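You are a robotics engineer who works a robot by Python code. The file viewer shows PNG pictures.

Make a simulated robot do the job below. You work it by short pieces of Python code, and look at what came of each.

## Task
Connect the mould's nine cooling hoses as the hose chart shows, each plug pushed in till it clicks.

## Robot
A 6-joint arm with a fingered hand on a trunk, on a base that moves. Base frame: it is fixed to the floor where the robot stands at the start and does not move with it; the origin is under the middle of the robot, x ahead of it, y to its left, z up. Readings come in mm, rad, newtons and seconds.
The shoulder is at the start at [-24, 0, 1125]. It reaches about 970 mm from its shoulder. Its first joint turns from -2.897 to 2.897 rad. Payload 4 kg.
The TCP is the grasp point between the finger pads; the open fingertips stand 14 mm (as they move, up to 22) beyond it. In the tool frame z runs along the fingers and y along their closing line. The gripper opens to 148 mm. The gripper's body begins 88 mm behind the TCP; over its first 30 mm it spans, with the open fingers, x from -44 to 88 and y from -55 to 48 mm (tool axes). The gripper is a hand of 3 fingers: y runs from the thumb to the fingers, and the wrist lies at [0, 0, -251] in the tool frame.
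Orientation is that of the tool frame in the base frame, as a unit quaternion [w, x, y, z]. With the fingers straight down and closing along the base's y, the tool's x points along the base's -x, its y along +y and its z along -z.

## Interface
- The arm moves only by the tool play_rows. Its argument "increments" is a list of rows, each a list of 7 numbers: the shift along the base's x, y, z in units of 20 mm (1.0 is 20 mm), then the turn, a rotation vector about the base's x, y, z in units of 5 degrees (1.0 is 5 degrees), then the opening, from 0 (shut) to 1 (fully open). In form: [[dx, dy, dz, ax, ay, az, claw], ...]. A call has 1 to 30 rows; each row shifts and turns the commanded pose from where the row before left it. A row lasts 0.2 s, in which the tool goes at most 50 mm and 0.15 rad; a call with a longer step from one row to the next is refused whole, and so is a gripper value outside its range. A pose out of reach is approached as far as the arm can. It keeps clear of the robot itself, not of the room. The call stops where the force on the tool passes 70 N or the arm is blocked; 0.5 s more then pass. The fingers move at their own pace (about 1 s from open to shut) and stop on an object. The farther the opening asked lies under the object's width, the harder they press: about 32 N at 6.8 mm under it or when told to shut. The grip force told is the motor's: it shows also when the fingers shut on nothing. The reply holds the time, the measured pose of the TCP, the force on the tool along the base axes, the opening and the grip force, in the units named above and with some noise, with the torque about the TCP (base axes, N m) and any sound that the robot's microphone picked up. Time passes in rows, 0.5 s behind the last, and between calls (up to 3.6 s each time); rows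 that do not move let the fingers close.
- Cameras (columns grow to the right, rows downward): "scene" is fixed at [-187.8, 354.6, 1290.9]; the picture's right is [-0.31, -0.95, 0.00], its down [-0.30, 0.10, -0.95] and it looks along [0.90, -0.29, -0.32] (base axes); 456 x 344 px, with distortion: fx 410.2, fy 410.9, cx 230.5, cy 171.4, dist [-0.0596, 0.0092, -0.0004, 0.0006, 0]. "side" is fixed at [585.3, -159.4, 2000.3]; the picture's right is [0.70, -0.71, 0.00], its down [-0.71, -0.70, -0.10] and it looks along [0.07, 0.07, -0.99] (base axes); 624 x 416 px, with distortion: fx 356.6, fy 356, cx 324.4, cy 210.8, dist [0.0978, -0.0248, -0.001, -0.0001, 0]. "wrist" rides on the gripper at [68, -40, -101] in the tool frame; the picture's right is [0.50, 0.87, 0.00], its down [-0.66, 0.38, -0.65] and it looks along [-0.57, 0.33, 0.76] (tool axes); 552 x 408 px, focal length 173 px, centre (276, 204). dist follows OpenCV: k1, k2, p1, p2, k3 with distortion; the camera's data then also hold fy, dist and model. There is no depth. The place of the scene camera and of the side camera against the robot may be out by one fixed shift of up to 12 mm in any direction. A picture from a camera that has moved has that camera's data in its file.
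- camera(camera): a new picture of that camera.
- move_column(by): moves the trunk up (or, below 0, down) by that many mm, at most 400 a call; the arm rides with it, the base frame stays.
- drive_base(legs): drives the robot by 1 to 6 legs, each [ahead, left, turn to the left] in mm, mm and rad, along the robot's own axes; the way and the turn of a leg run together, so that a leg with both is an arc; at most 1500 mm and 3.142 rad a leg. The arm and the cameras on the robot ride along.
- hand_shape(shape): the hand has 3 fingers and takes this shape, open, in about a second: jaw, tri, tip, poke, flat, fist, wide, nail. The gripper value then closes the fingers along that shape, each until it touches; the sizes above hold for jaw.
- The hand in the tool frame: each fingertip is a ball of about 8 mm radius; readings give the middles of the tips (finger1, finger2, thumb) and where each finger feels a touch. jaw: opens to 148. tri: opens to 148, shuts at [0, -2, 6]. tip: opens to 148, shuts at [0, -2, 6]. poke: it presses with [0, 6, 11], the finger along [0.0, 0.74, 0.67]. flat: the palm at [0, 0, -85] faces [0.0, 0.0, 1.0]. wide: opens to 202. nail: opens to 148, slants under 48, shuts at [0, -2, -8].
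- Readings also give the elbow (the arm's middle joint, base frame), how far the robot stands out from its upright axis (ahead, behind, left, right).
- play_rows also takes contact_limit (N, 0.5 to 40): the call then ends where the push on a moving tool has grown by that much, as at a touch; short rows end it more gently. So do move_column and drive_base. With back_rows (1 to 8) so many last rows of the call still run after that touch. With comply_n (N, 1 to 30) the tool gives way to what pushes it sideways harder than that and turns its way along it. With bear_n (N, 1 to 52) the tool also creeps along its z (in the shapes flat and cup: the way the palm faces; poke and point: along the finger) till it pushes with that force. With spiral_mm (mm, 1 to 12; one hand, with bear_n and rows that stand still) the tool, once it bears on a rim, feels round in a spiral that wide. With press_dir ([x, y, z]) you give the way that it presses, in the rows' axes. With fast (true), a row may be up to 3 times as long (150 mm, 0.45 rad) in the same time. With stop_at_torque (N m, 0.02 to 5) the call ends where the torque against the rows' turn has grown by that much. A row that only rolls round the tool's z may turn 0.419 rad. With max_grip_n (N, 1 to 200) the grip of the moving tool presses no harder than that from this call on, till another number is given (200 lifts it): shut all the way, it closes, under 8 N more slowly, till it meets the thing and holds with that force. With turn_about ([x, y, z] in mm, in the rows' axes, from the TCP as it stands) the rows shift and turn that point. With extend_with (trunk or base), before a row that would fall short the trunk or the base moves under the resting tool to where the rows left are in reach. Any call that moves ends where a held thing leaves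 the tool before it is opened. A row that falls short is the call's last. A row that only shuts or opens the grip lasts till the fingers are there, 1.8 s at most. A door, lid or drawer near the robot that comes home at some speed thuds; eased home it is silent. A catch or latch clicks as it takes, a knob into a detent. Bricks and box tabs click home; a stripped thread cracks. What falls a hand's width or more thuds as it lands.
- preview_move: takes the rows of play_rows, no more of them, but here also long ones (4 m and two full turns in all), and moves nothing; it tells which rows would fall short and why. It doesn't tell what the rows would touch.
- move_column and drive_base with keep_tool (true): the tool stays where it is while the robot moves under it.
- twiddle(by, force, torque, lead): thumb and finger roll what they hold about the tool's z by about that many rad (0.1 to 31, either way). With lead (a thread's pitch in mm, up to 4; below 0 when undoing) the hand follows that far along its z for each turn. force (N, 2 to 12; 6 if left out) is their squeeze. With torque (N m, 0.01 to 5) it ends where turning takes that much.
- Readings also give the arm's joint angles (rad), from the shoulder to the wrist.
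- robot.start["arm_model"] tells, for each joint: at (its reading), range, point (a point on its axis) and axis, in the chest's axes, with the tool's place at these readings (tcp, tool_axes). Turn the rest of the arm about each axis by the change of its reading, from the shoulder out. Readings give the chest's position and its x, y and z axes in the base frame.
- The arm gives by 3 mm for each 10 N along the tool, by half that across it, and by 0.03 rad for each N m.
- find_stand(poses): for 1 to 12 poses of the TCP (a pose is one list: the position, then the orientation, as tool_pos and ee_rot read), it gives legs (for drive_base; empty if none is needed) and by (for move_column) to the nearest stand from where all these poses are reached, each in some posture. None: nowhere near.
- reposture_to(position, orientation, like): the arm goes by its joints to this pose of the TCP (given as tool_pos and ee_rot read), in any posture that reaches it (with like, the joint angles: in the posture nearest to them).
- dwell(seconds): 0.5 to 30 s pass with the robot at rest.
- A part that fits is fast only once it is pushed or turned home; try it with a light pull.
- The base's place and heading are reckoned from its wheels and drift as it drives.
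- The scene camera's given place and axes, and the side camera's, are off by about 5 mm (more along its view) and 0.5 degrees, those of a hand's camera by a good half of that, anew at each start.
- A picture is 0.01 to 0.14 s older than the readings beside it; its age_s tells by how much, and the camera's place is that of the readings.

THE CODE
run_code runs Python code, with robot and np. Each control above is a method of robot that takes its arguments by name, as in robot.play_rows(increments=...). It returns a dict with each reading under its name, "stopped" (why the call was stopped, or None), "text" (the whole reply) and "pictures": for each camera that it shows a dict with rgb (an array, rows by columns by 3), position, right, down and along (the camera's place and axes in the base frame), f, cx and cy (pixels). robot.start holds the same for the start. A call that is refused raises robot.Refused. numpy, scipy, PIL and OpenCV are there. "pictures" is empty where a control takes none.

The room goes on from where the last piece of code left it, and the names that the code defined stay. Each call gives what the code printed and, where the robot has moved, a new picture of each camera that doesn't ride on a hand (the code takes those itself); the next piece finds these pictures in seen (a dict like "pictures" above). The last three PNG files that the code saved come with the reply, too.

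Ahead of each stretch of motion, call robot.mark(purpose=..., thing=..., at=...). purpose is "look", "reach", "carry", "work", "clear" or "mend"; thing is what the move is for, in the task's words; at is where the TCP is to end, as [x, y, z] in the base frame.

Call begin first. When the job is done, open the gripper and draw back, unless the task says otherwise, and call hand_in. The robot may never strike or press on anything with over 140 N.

Request:
begin()

```text
The code runs in /workdir/runs/start0.
time: 0.0
tool_pos: [316.6, -137.3, 1234.0]
ee_rot: [0.0, 0.0, 1.0, 0.0]
wrist_force: [-0.2, -1.0, -0.4]
moment: [-0.02, 0.02, 0.0]
grip_width: 148.0
gripper_force: 0.0
shape: jaw
fingertips: [[70.9, 41.1, 6.0], [-70.9, 41.7, 6.7], [0.2, -82.1, 6.1]]
joint angles: [0.442, -0.168, 0.0, 1.773, 0.058, 1.415, -2.019]
elbow: [1.8, 11.3, 1501.5]
trunk travel left (down, up): [-275.0, 42.0]
robot x, y, heading: [-1.9, -1.9, 0.003]
stands out: [400.0, 278.0, 350.0, 260.0]
chest position: [-54.2, -0.1, 1129.9]
chest axes: [[0.9912, 0.0, -0.1322], [0.0, 1.0, 0.0], [0.1322, 0.0, 0.9912]]
at 0 s; pictures: scene, side
```

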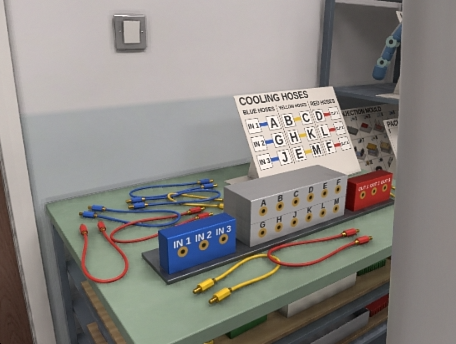

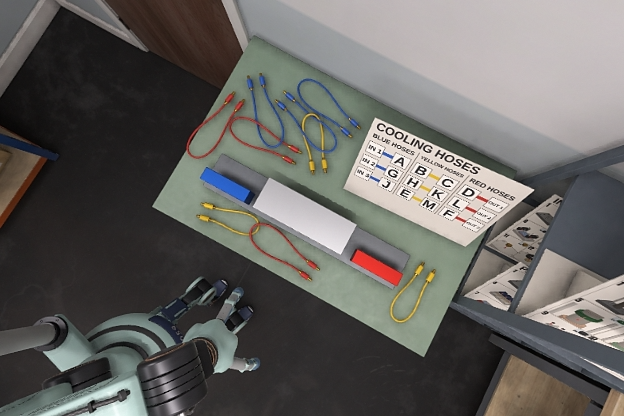

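```python
import numpy as np, cv2, json
from PIL import Image
S=robot.start
print(S.keys())
for k,v in S.items():
    if k not in('pictures','text'): print(k,v)
for c,p in S['pictures'].items():
    print(c,{k:v for k,v in p.items() if k!='rgb'})
def save(img,name,crop=None,s=3):
    if crop is not None:
        x0,y0,x1,y1=crop; img=img[y0:y1,x0:x1]
    im=cv2.resize(np.ascontiguousarray(img),None,fx=s,fy=s,interpolation=cv2.INTER_CUBIC)
    Image.fromarray(im).save(name)
save(S['pictures']['scene']['rgb'],'a.png',(40,80,420,330),4)
save(S['pictures']['side']['rgb'],'b.png',(140,30,550,370),4)
w=robot.camera(camera='wrist')
print(w.keys()); 
p=w['pictures']['wrist'];print({k:v for k,v in p.items() if k!='rgb'})
save(p['rgb'],'c.png',None,2)
```

```text
dict_keys(['stopped', 'text', 'time', 'tool_pos', 'ee_rot', 'wrist_force', 'moment', 'grip_width', 'gripper_force', 'shape', 'fingertips', 'joint angles', 'elbow', 'trunk travel left (down, up)', 'robot x, y, heading', 'stands out', 'chest position', 'chest axes', 'pictures', 'arm_model'])
stopped None
time 0.0
tool_pos [316.6, -137.3, 1234.0]
ee_rot [0.0, 0.0, 1.0, 0.0]
wrist_force [-0.2, -1.0, -0.4]
moment [-0.02, 0.02, 0.0]
grip_width 148.0
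gripper_force 0.0
shape jaw
fingertips [[70.9, 41.1, 6.0], [-70.9, 41.7, 6.7], [0.2, -82.1, 6.1]]
joint angles [0.442, -0.168, 0.0, 1.773, 0.058, 1.415, -2.019]
elbow [1.8, 11.3, 1501.5]
trunk travel left (down, up) [-275.0, 42.0]
robot x, y, heading [-1.9, -1.9, 0.003]
stands out [400.0, 278.0, 350.0, 260.0]
chest position [-54.2, -0.1, 1129.9]
chest axes [[0.9912, 0.0, -0.1322], [0.0, 1.0, 0.0], [0.1322, 0.0, 0.9912]]
arm_model {'at': [0.44227, -0.16773, 0.0, 1.77413, 0.05742, 1.41511, -2.01882], 'range': [[-2.86234, 2.86234], [-1.46608, 2.05949], [0.0, 0.0], [0.03491, 2.56563], [-2.86234, 2.86234], [-2.00713, 2.00713], [-3.00197, 3.00197]], 'point': [[30.0, 0.0, -167.5], [30.0, 0.0, 0.0], [13.1, 8.0, 110.7], [7.4, 10.7, 375.5], [108.5, -37.2, 409.6], [320.8, -137.7, 401.2], [330.0, -137.7, 331.8]], 'axis': [[0.0, 0.0, -1.0], [0.4281, 0.9037, 0.0], [0.0, 0.0, 0.0], [0.4281, 0.9037, 0.0], [0.9032, -0.4278, -0.0356], [0.4292, 0.9014, 0.0573], [0.1325, -0.0001, -0.9912]], 'slides': [False, False, False, False, False, False, False], 'tcp': [354.0, -137.7, 152.7], 'tool_axes': [[-0.9912, -0.0001, -0.1325], [-0.0001, 1.0, -0.0001], [0.1325, -0.0001, -0.9912]]}
scene {'position': array([-187.8,  354.6, 1290.9]), 'right': array([-0.3096, -0.9509,  0.    ]), 'down': array([-0.301 ,  0.098 , -0.9486]), 'along': array([ 0.902 , -0.2936, -0.3166]), 'f': 410.2, 'cx': 230.5, 'cy': 171.4, 'fy': 410.9, 'dist': array([-0.0596,  0.0092, -0.0004,  0.0006,  0.    ]), 'model': 'radial', 'age_s': 0.059}
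wrist {'position': array([ 249.4, -178.5, 1336.2]), 'right': array([-0.5001,  0.866 ,  0.0011]), 'down': array([0.6557, 0.3779, 0.6537]), 'along': array([ 0.5656,  0.3276, -0.7568]), 'f': 173.1, 'cx': 276.0, 'cy': 204.0, 'age_s': 0.032}
side {'position': array([ 585.3, -159.4, 2000.3]), 'right': array([ 0.7021, -0.7121,  0.    ]), 'down': array([-0.7084, -0.6984, -0.102 ]), 'along': array([ 0.0726,  0.0716, -0.9948]), 'f': 356.6, 'cx': 324.4, 'cy': 210.8, 'fy': 356.0, 'dist': array([ 0.0978, -0.0248, -0.001 , -0.0001,  0.    ]), 'model': 'radial', 'age_s': 0.089}
dict_keys(['stopped', 'text', 'taken', 'pictures'])
{'position': array([ 249.4, -178.5, 1336.2]), 'right': array([-0.5001,  0.866 ,  0.0011]), 'down': array([0.6557, 0.3779, 0.6537]), 'along': array([ 0.5656,  0.3276, -0.7568]), 'f': 173.1, 'cx': 276.0, 'cy': 204.0, 'age_s': 0.032}
at 0 s; pictures: a.png, b.png, c.png
```

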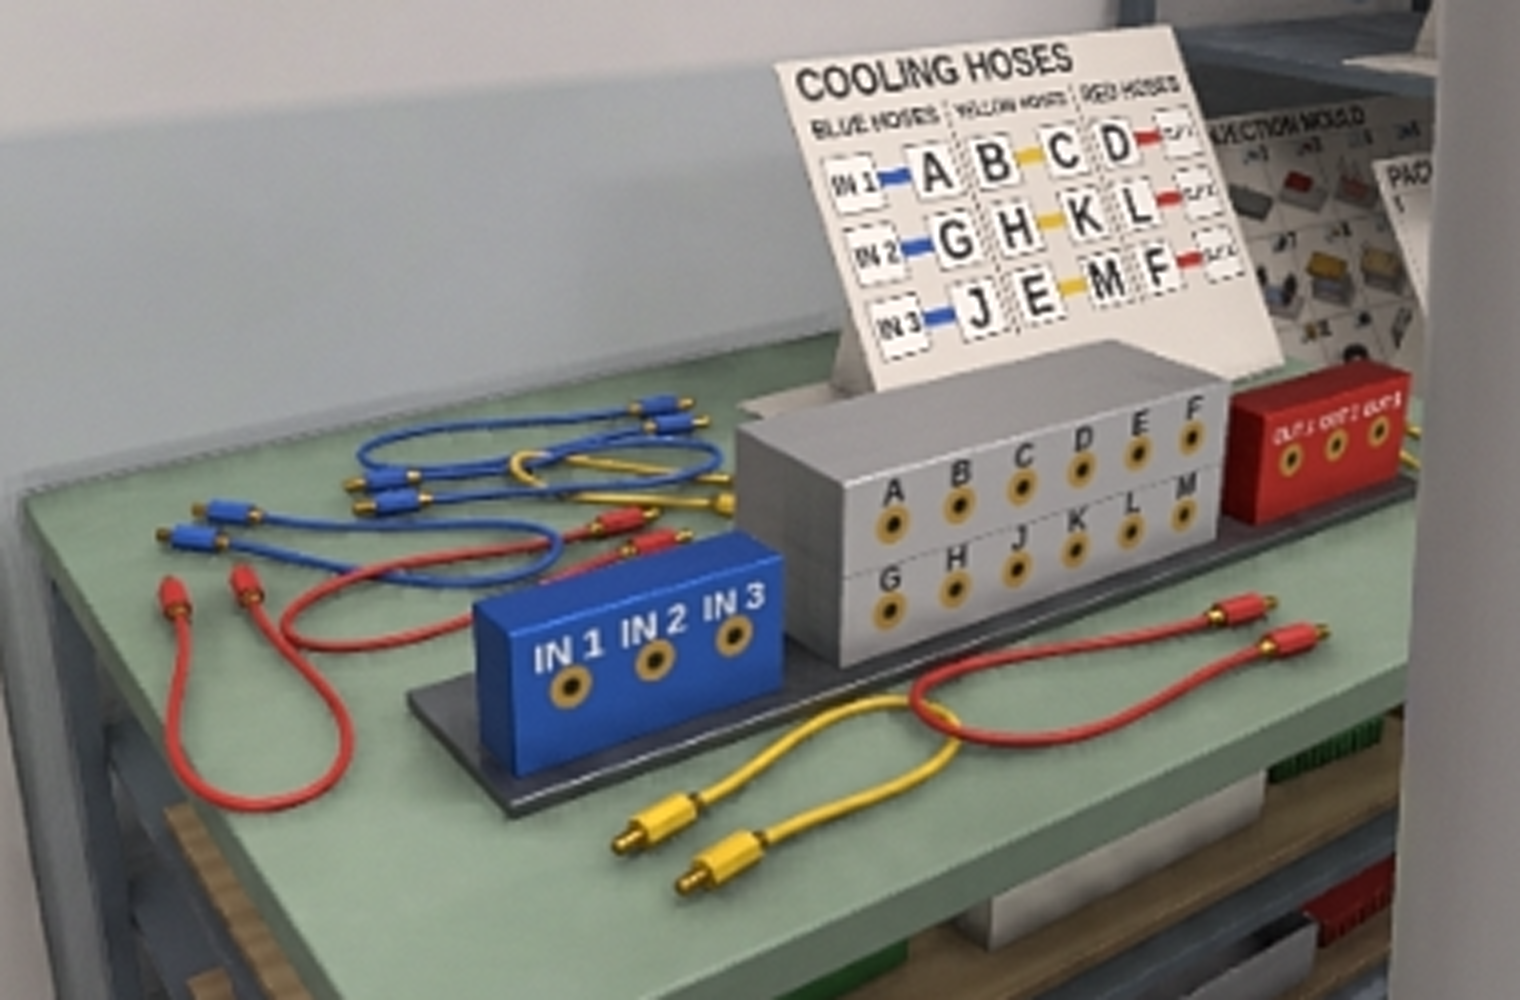

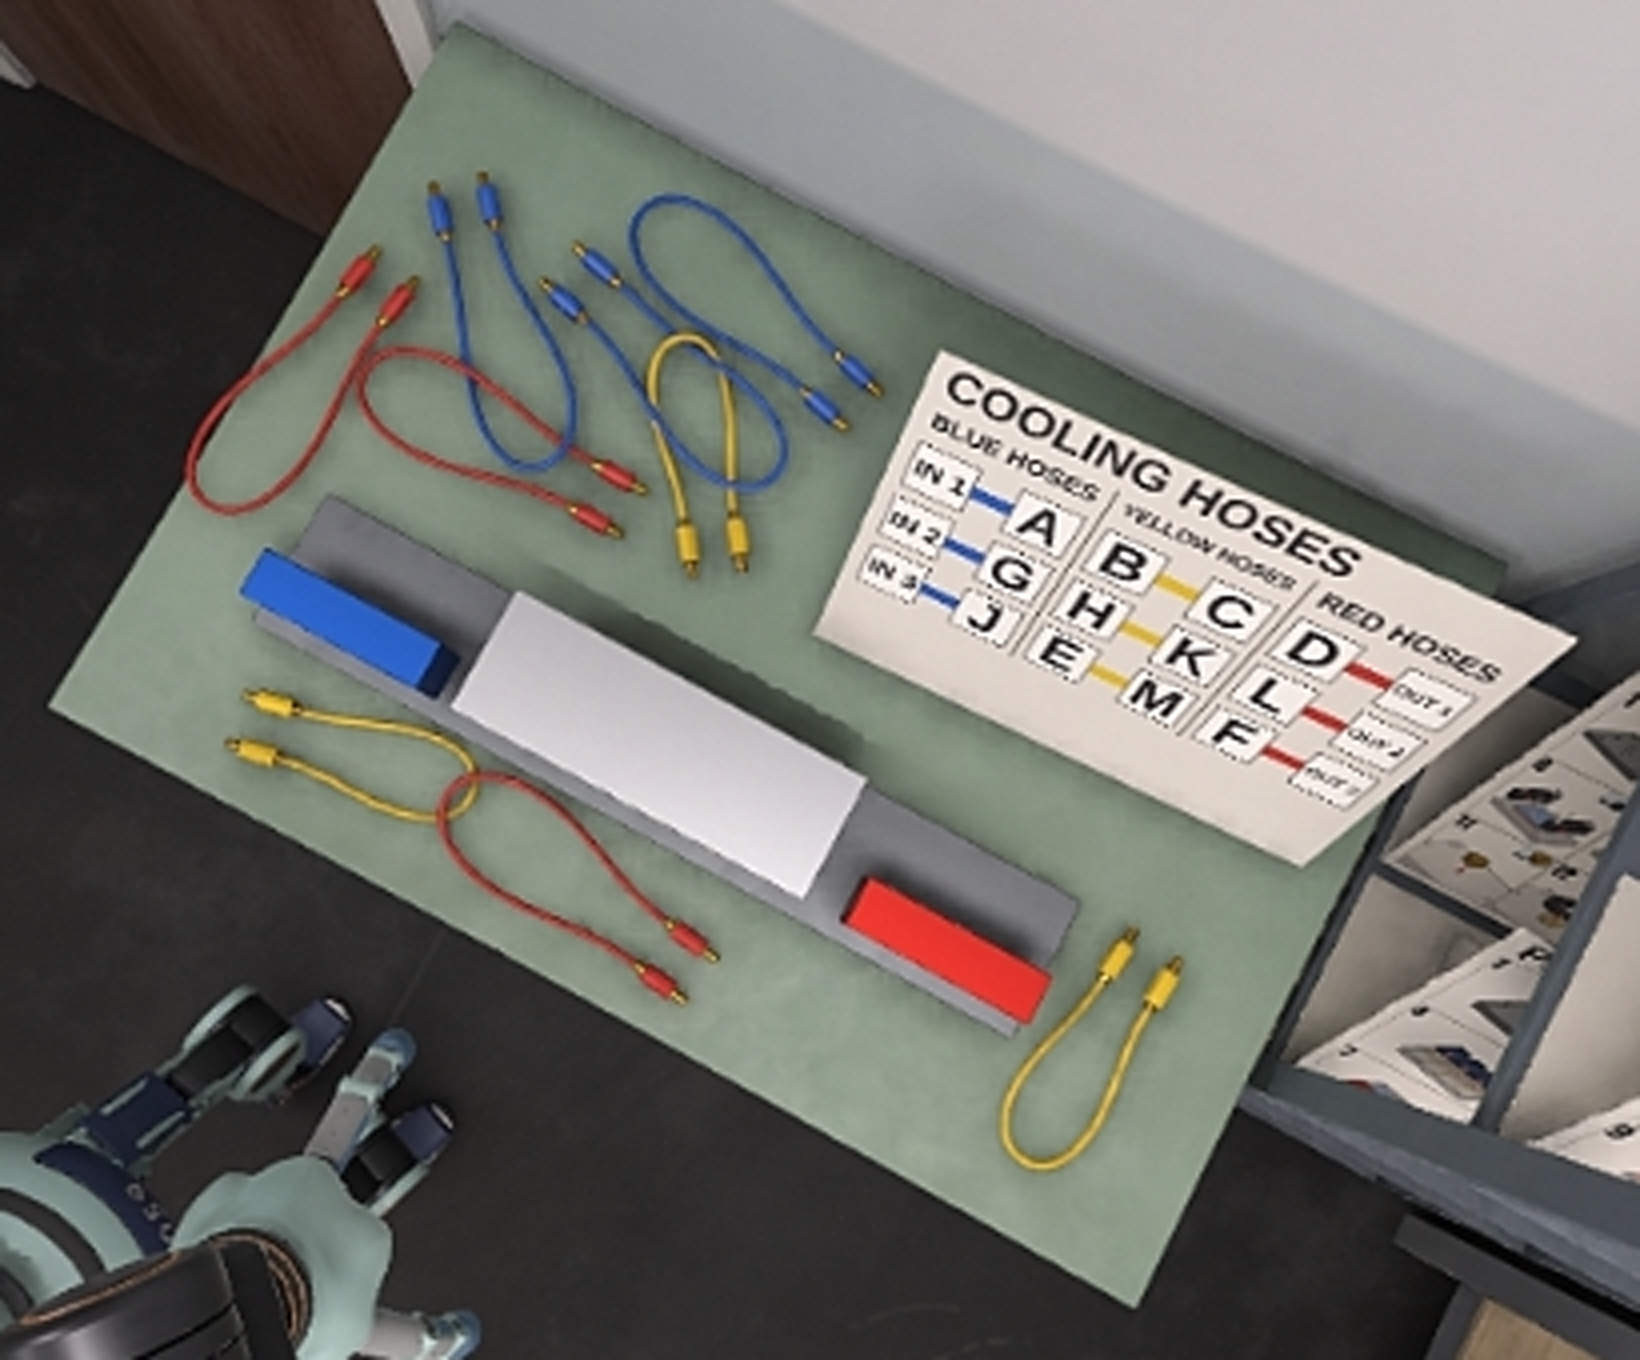

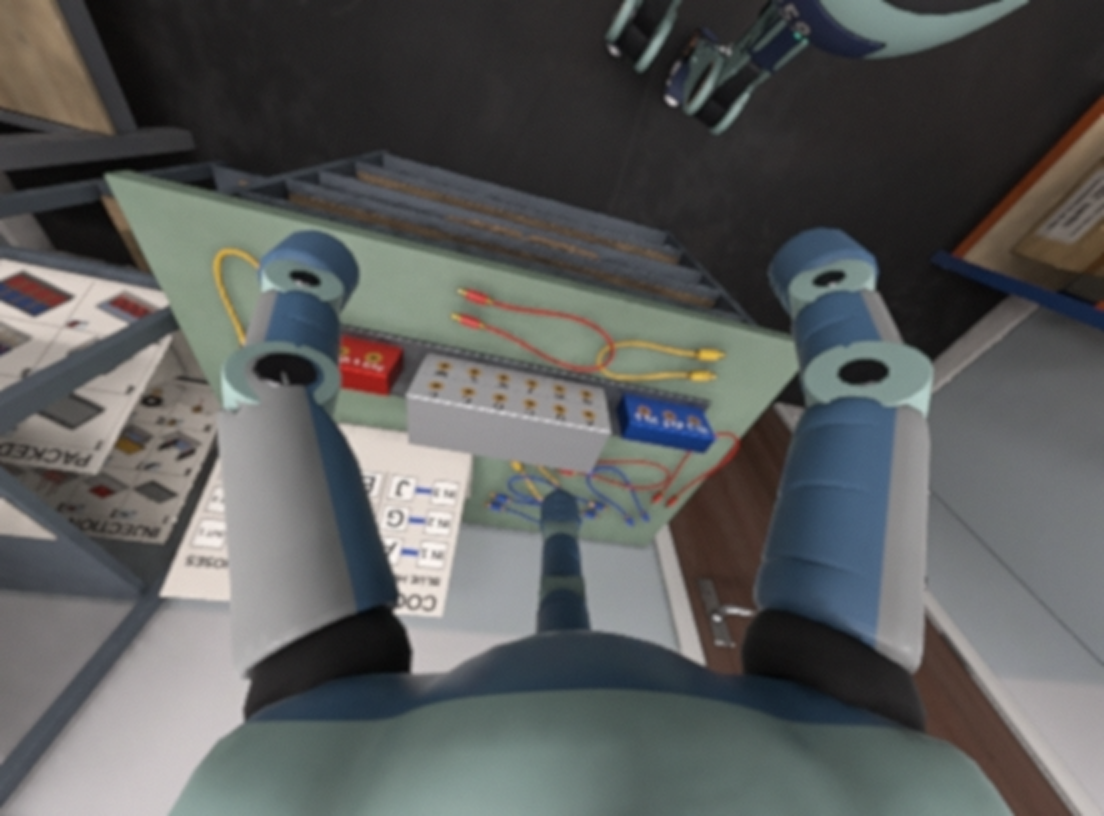

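```python
def avg(cam,n=8):
    ims=[];
    for i in range(n):
        p=robot.camera(camera=cam)['pictures'][cam]; ims.append(p['rgb'].astype(np.float32))
    q=dict(p); q['rgb']=np.clip(np.mean(ims,0),0,255).astype(np.uint8); q['std']=np.std(ims,0).mean()
    return q
sc0=avg('scene'); sd0=avg('side'); wr0=avg('wrist')
print(sc0['std'],sd0['std'],wr0['std'])
def grid(img,name,crop,s,step=10,pts=None):
    x0,y0,x1,y1=crop
    x0=max(0,int(x0));y0=max(0,int(y0));x1=int(x1);y1=int(y1)
    im=cv2.resize(np.ascontiguousarray(img[y0:y1,x0:x1]),None,fx=s,fy=s,interpolation=cv2.INTER_CUBIC)
    if step:
      for x in range((x0//step+1)*step,x1,step):
        X=int((x-x0+.5)*s); cv2.line(im,(X,0),(X,8),(255,255,0),1); cv2.putText(im,str(x),(X-12,20),0,.38,(255,255,0),1)
      for y in range((y0//step+1)*step,y1,step):
        Y=int((y-y0+.5)*s); cv2.line(im,(0,Y),(8,Y),(255,255,0),1); cv2.putText(im,str(y),(10,Y+4),0,.38,(255,255,0),1)
    if pts is not None:
        for u,v in pts:
            if abs(u)<1e4 and abs(v)<1e4:
                cv2.drawMarker(im,(int((u-x0+.5)*s),int((v-y0+.5)*s)),(255,0,255),0,9,1)
    if name: Image.fromarray(im).save(name)
    return im
grid(sd0['rgb'],'a.png',(340,110,540,250),7)
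grid(sc0['rgb'],'b.png',(130,150,400,295),6)
grid(sd0['rgb'],'c.png',(180,140,450,330),6)
```

```text
0.716414 0.6976071 3.7867322
at 0 s; pictures: a.png, b.png, c.png
```

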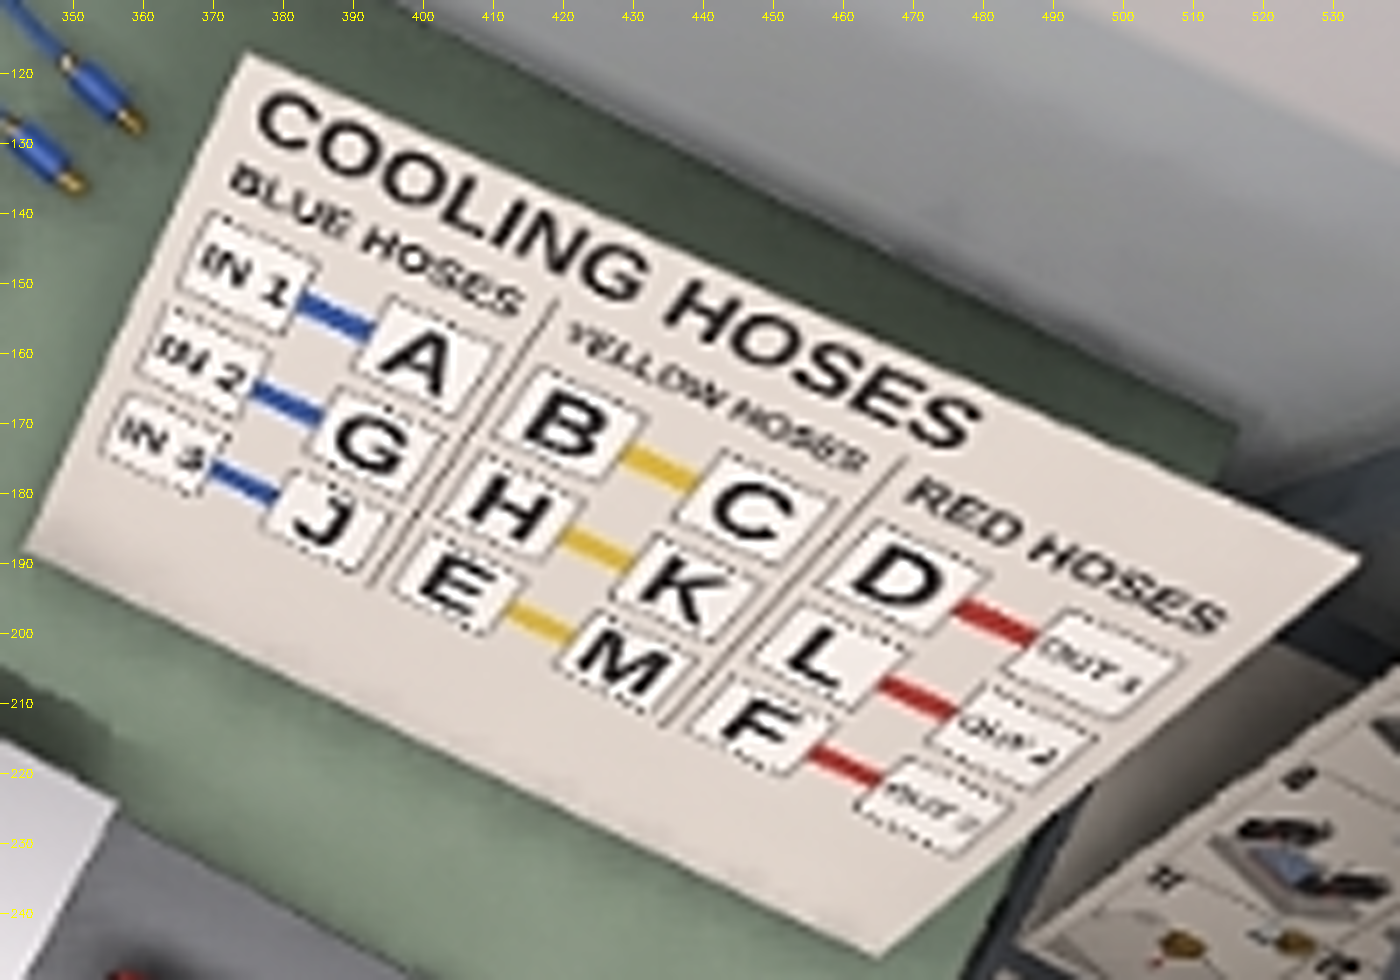

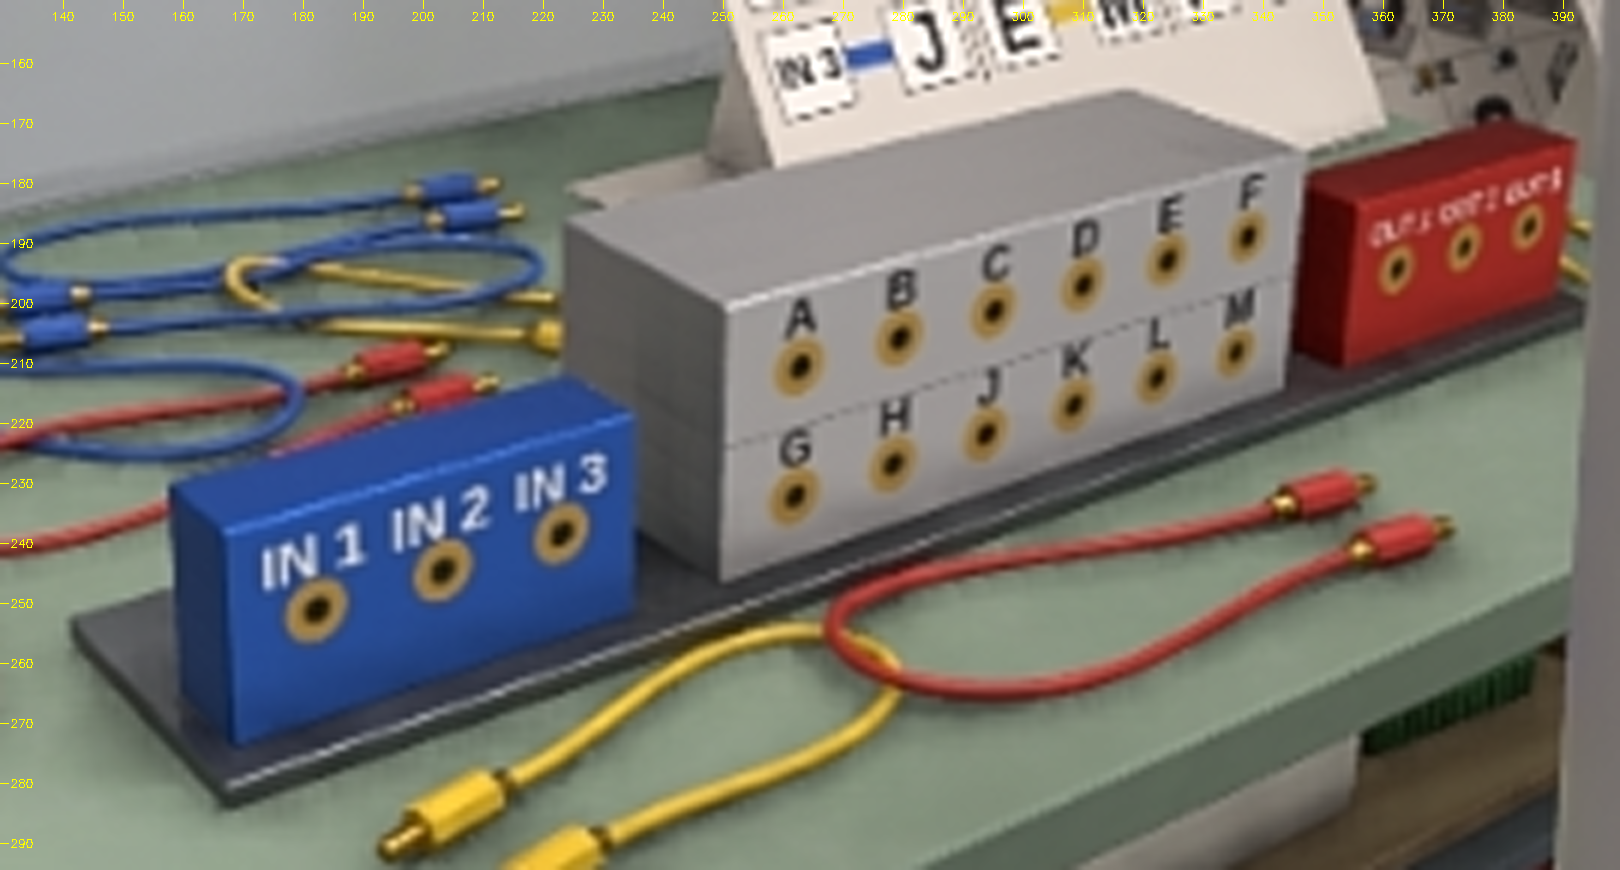

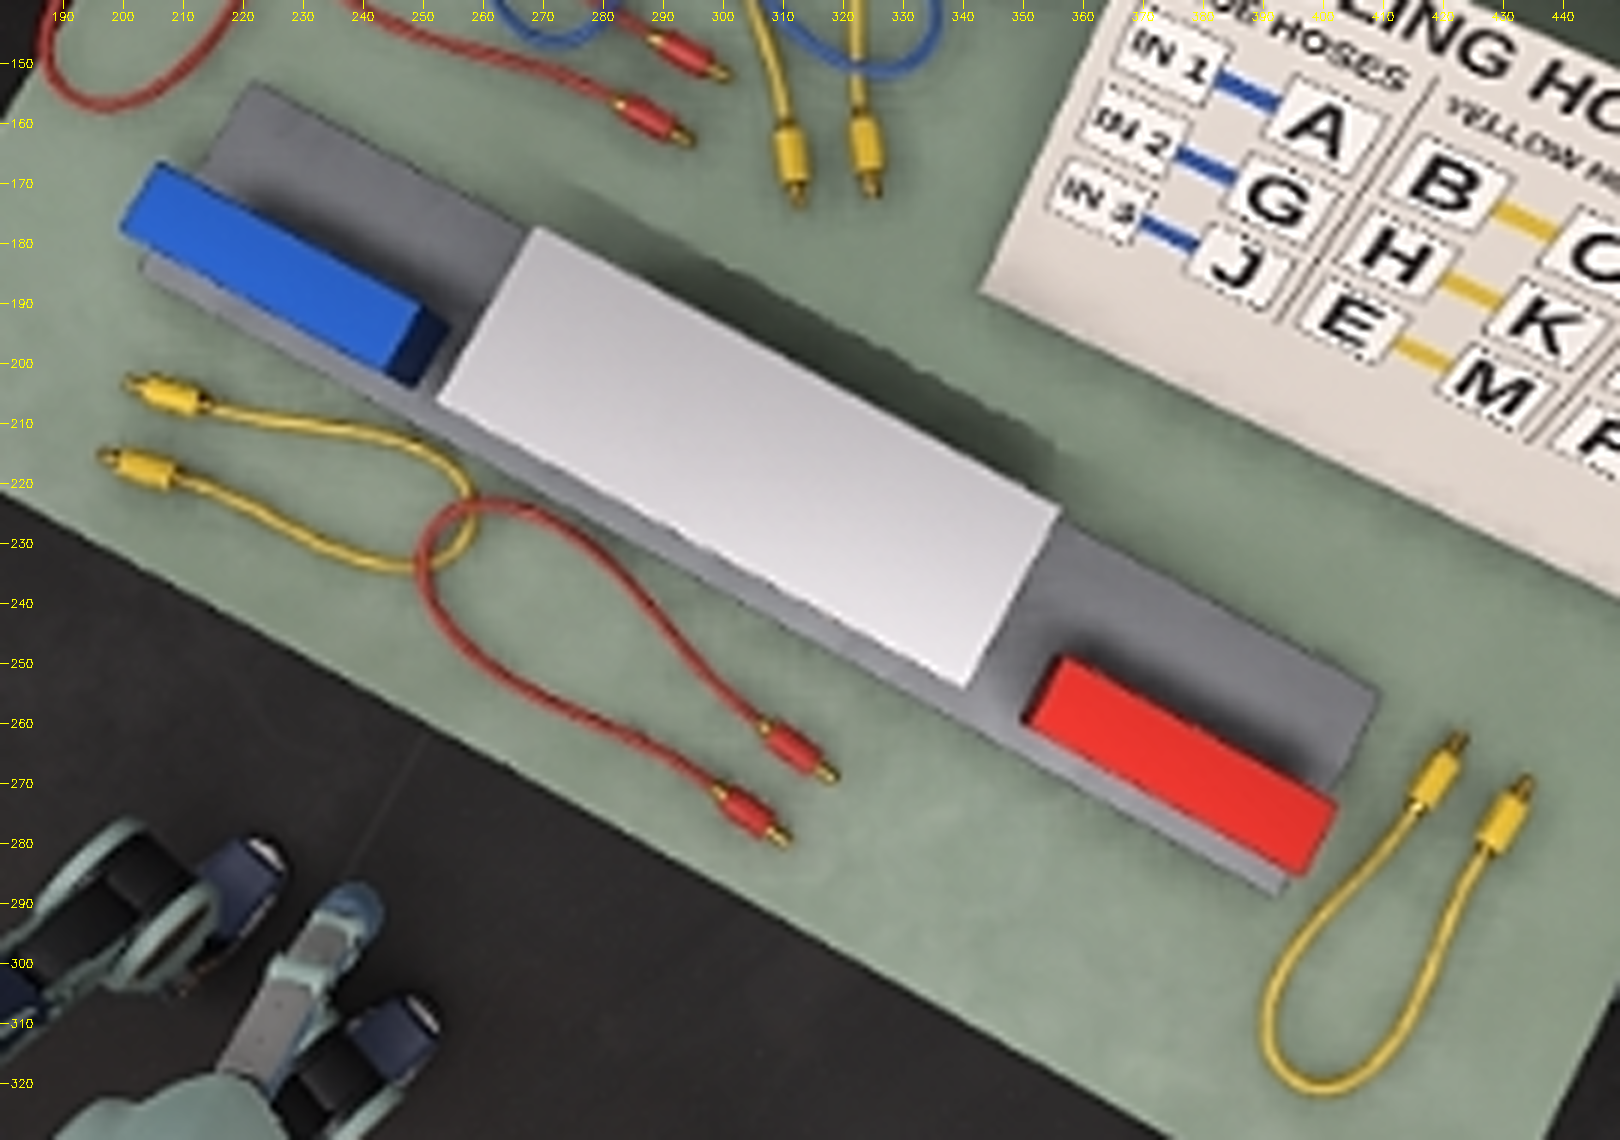

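```python
from scipy.optimize import least_squares
from scipy.spatial.transform import Rotation as Rot
np.set_printoptions(precision=2,suppress=True,linewidth=160)
def camR(c):
    R=np.array([c['right'],c['down'],c['along']],float); U,_,V=np.linalg.svd(R); return U@V
def camK(c): return np.array([[c['f'],0,c['cx']],[0,c.get('fy',c['f']),c['cy']],[0,0,1.]])
def proj(c,P):
    P=np.atleast_2d(np.array(P,float)); X=(P-c['position'])@camR(c).T
    x=X[:,0]/X[:,2];y=X[:,1]/X[:,2]
    d=c.get('dist')
    if d is not None:
        r2=x*x+y*y; k=1+d[0]*r2+d[1]*r2*r2+d[4]*r2**3
        x,y=x*k+2*d[2]*x*y+d[3]*(r2+2*x*x), y*k+d[2]*(r2+2*y*y)+2*d[3]*x*y
    return np.c_[x*c['f']+c['cx'],y*c.get('fy',c['f'])+c['cy']]
def ray(c,uv):
    d=c.get('dist'); d=np.zeros(5) if d is None else np.array(d,float)
    n=cv2.undistortPoints(np.array([[uv]],float),camK(c),d)[0,0]
    v=camR(c).T@np.array([n[0],n[1],1]); return v/np.linalg.norm(v)
def onz(c,uv,z):
    v=ray(c,uv); return c['position']+v*(z-c['position'][2])/v[2]
def tri(obs):
    A=np.zeros((3,3));b=np.zeros(3)
    for c,uv in obs:
        v=ray(c,uv);M=np.eye(3)-np.outer(v,v);A+=M;b+=M@c['position']
    P=np.linalg.solve(A,b)
    return P,[ (proj(c,P)[0]-uv).round(1) for c,uv in obs]
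def g(x,y,crop,s): return (crop[0]+x/s-.5,crop[1]+y/s-.5)
sc=lambda x,y:g(x,y,(130,150),6); sd=lambda x,y:g(x,y,(180,140),6)
C={'mFL':(sc(724,303),sd(437,399)),'mFR':(sc(1307,153),sd(965,689)),'mBL':(sc(563,221),sd(538,226)),'mBR':(sc(1130,89),sd(1061,512)),
'bFL':(sc(222,529),sd(120,230)),'bFR':(sc(636,413),sd(385,373)),'bBL':(sc(168,484),sd(160,161)),'bBR':(sc(573,374),sd(422,305)),
'rFL':(sc(1356,203),sd(1028,724)),'rFR':(sc(1577,141),sd(1303,878)),'rBR':(sc(1517,121),sd(1339,806)),
'pFL':(sc(226,787),sd(137,271)),'pBL':(sc(70,622),sd(255,80)),
'y1':(sc(457,806),sd(168,395)),'r1':(sc(1321,492),sd(797,750)),'r2':(sc(1400,538),sd(750,814)),
'r3':(sc(395,359),sd(688,53)),'r4':(sc(443,394),sd(652,121)),}
T={}
for k,(a,b) in C.items():
    T[k],e=tri([(sc0,a),(sd0,b)]);print(k,T[k],e)
```

```text
mFL [525.87  76.24 974.11] [array([2.1, 0.4]), array([-0.5, -1.4])]
mFR [ 605.28 -202.59  972.27] [array([1.7, 0.1]), array([-0.3, -1.3])]
mBL [619.43 103.28 972.88] [array([2.2, 0.6]), array([-0.7, -1.6])]
mBR [ 698.25 -175.63  973.58] [array([1.8, 0.2]), array([-0.4, -1.6])]
bFL [473.46 255.2  943.75] [array([2.8, 0.8]), array([-0.9, -1.6])]
bFR [515.11 110.84 943.32] [array([2.1, 0.5]), array([-0.6, -1.4])]
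bBL [511.01 266.43 942.61] [array([2.3, 0.7]), array([-0.8, -1.4])]
bBR [551.49 121.88 943.53] [array([1.8, 0.5]), array([-0.5, -1.2])]
rFL [ 615.76 -236.98  943.42] [array([2. , 0.1]), array([-0.3, -1.6])]
rFR [ 656.85 -381.88  942.24] [array([ 2.1, -0. ]), array([-0.3, -1.9])]
rBR [ 692.41 -373.28  941.29] [array([0.9, 0. ]), array([-0.2, -0.8])]
pFL [456.03 261.96 866.43] [array([2.3, 0.6]), array([-0.7, -1.2])]
pBL [571.85 294.65 865.19] [array([2.6, 0.8]), array([-0.9, -1.5])]
y1 [421.74 199.95 869.52] [array([1.5, 0.4]), array([-0.4, -0.8])]
r1 [ 522.92 -166.62  867.04] [array([1.9, 0.2]), array([-0.2, -1.3])]
r2 [ 482.16 -172.87  866.91] [array([1.7, 0.1]), array([-0.2, -1.2])]
r3 [745.85 139.25 869.7 ] [array([1.9, 0.5]), array([-0.7, -1.5])]
r4 [706.31 127.65 868.92] [array([2.4, 0.6]), array([-0.8, -1.7])]
at 0 s; pictures: none, as the robot has not moved
```

```python
grid(sd0['rgb'],'a.png',(175,60,375,185),8)
grid(sc0['rgb'],'b.png',(180,265,250,310),20,5)
grid(wr0['rgb'],'c.png',(90,100,410,290),5)
```

```text
at 0 s; pictures: a.png, b.png, c.png
```

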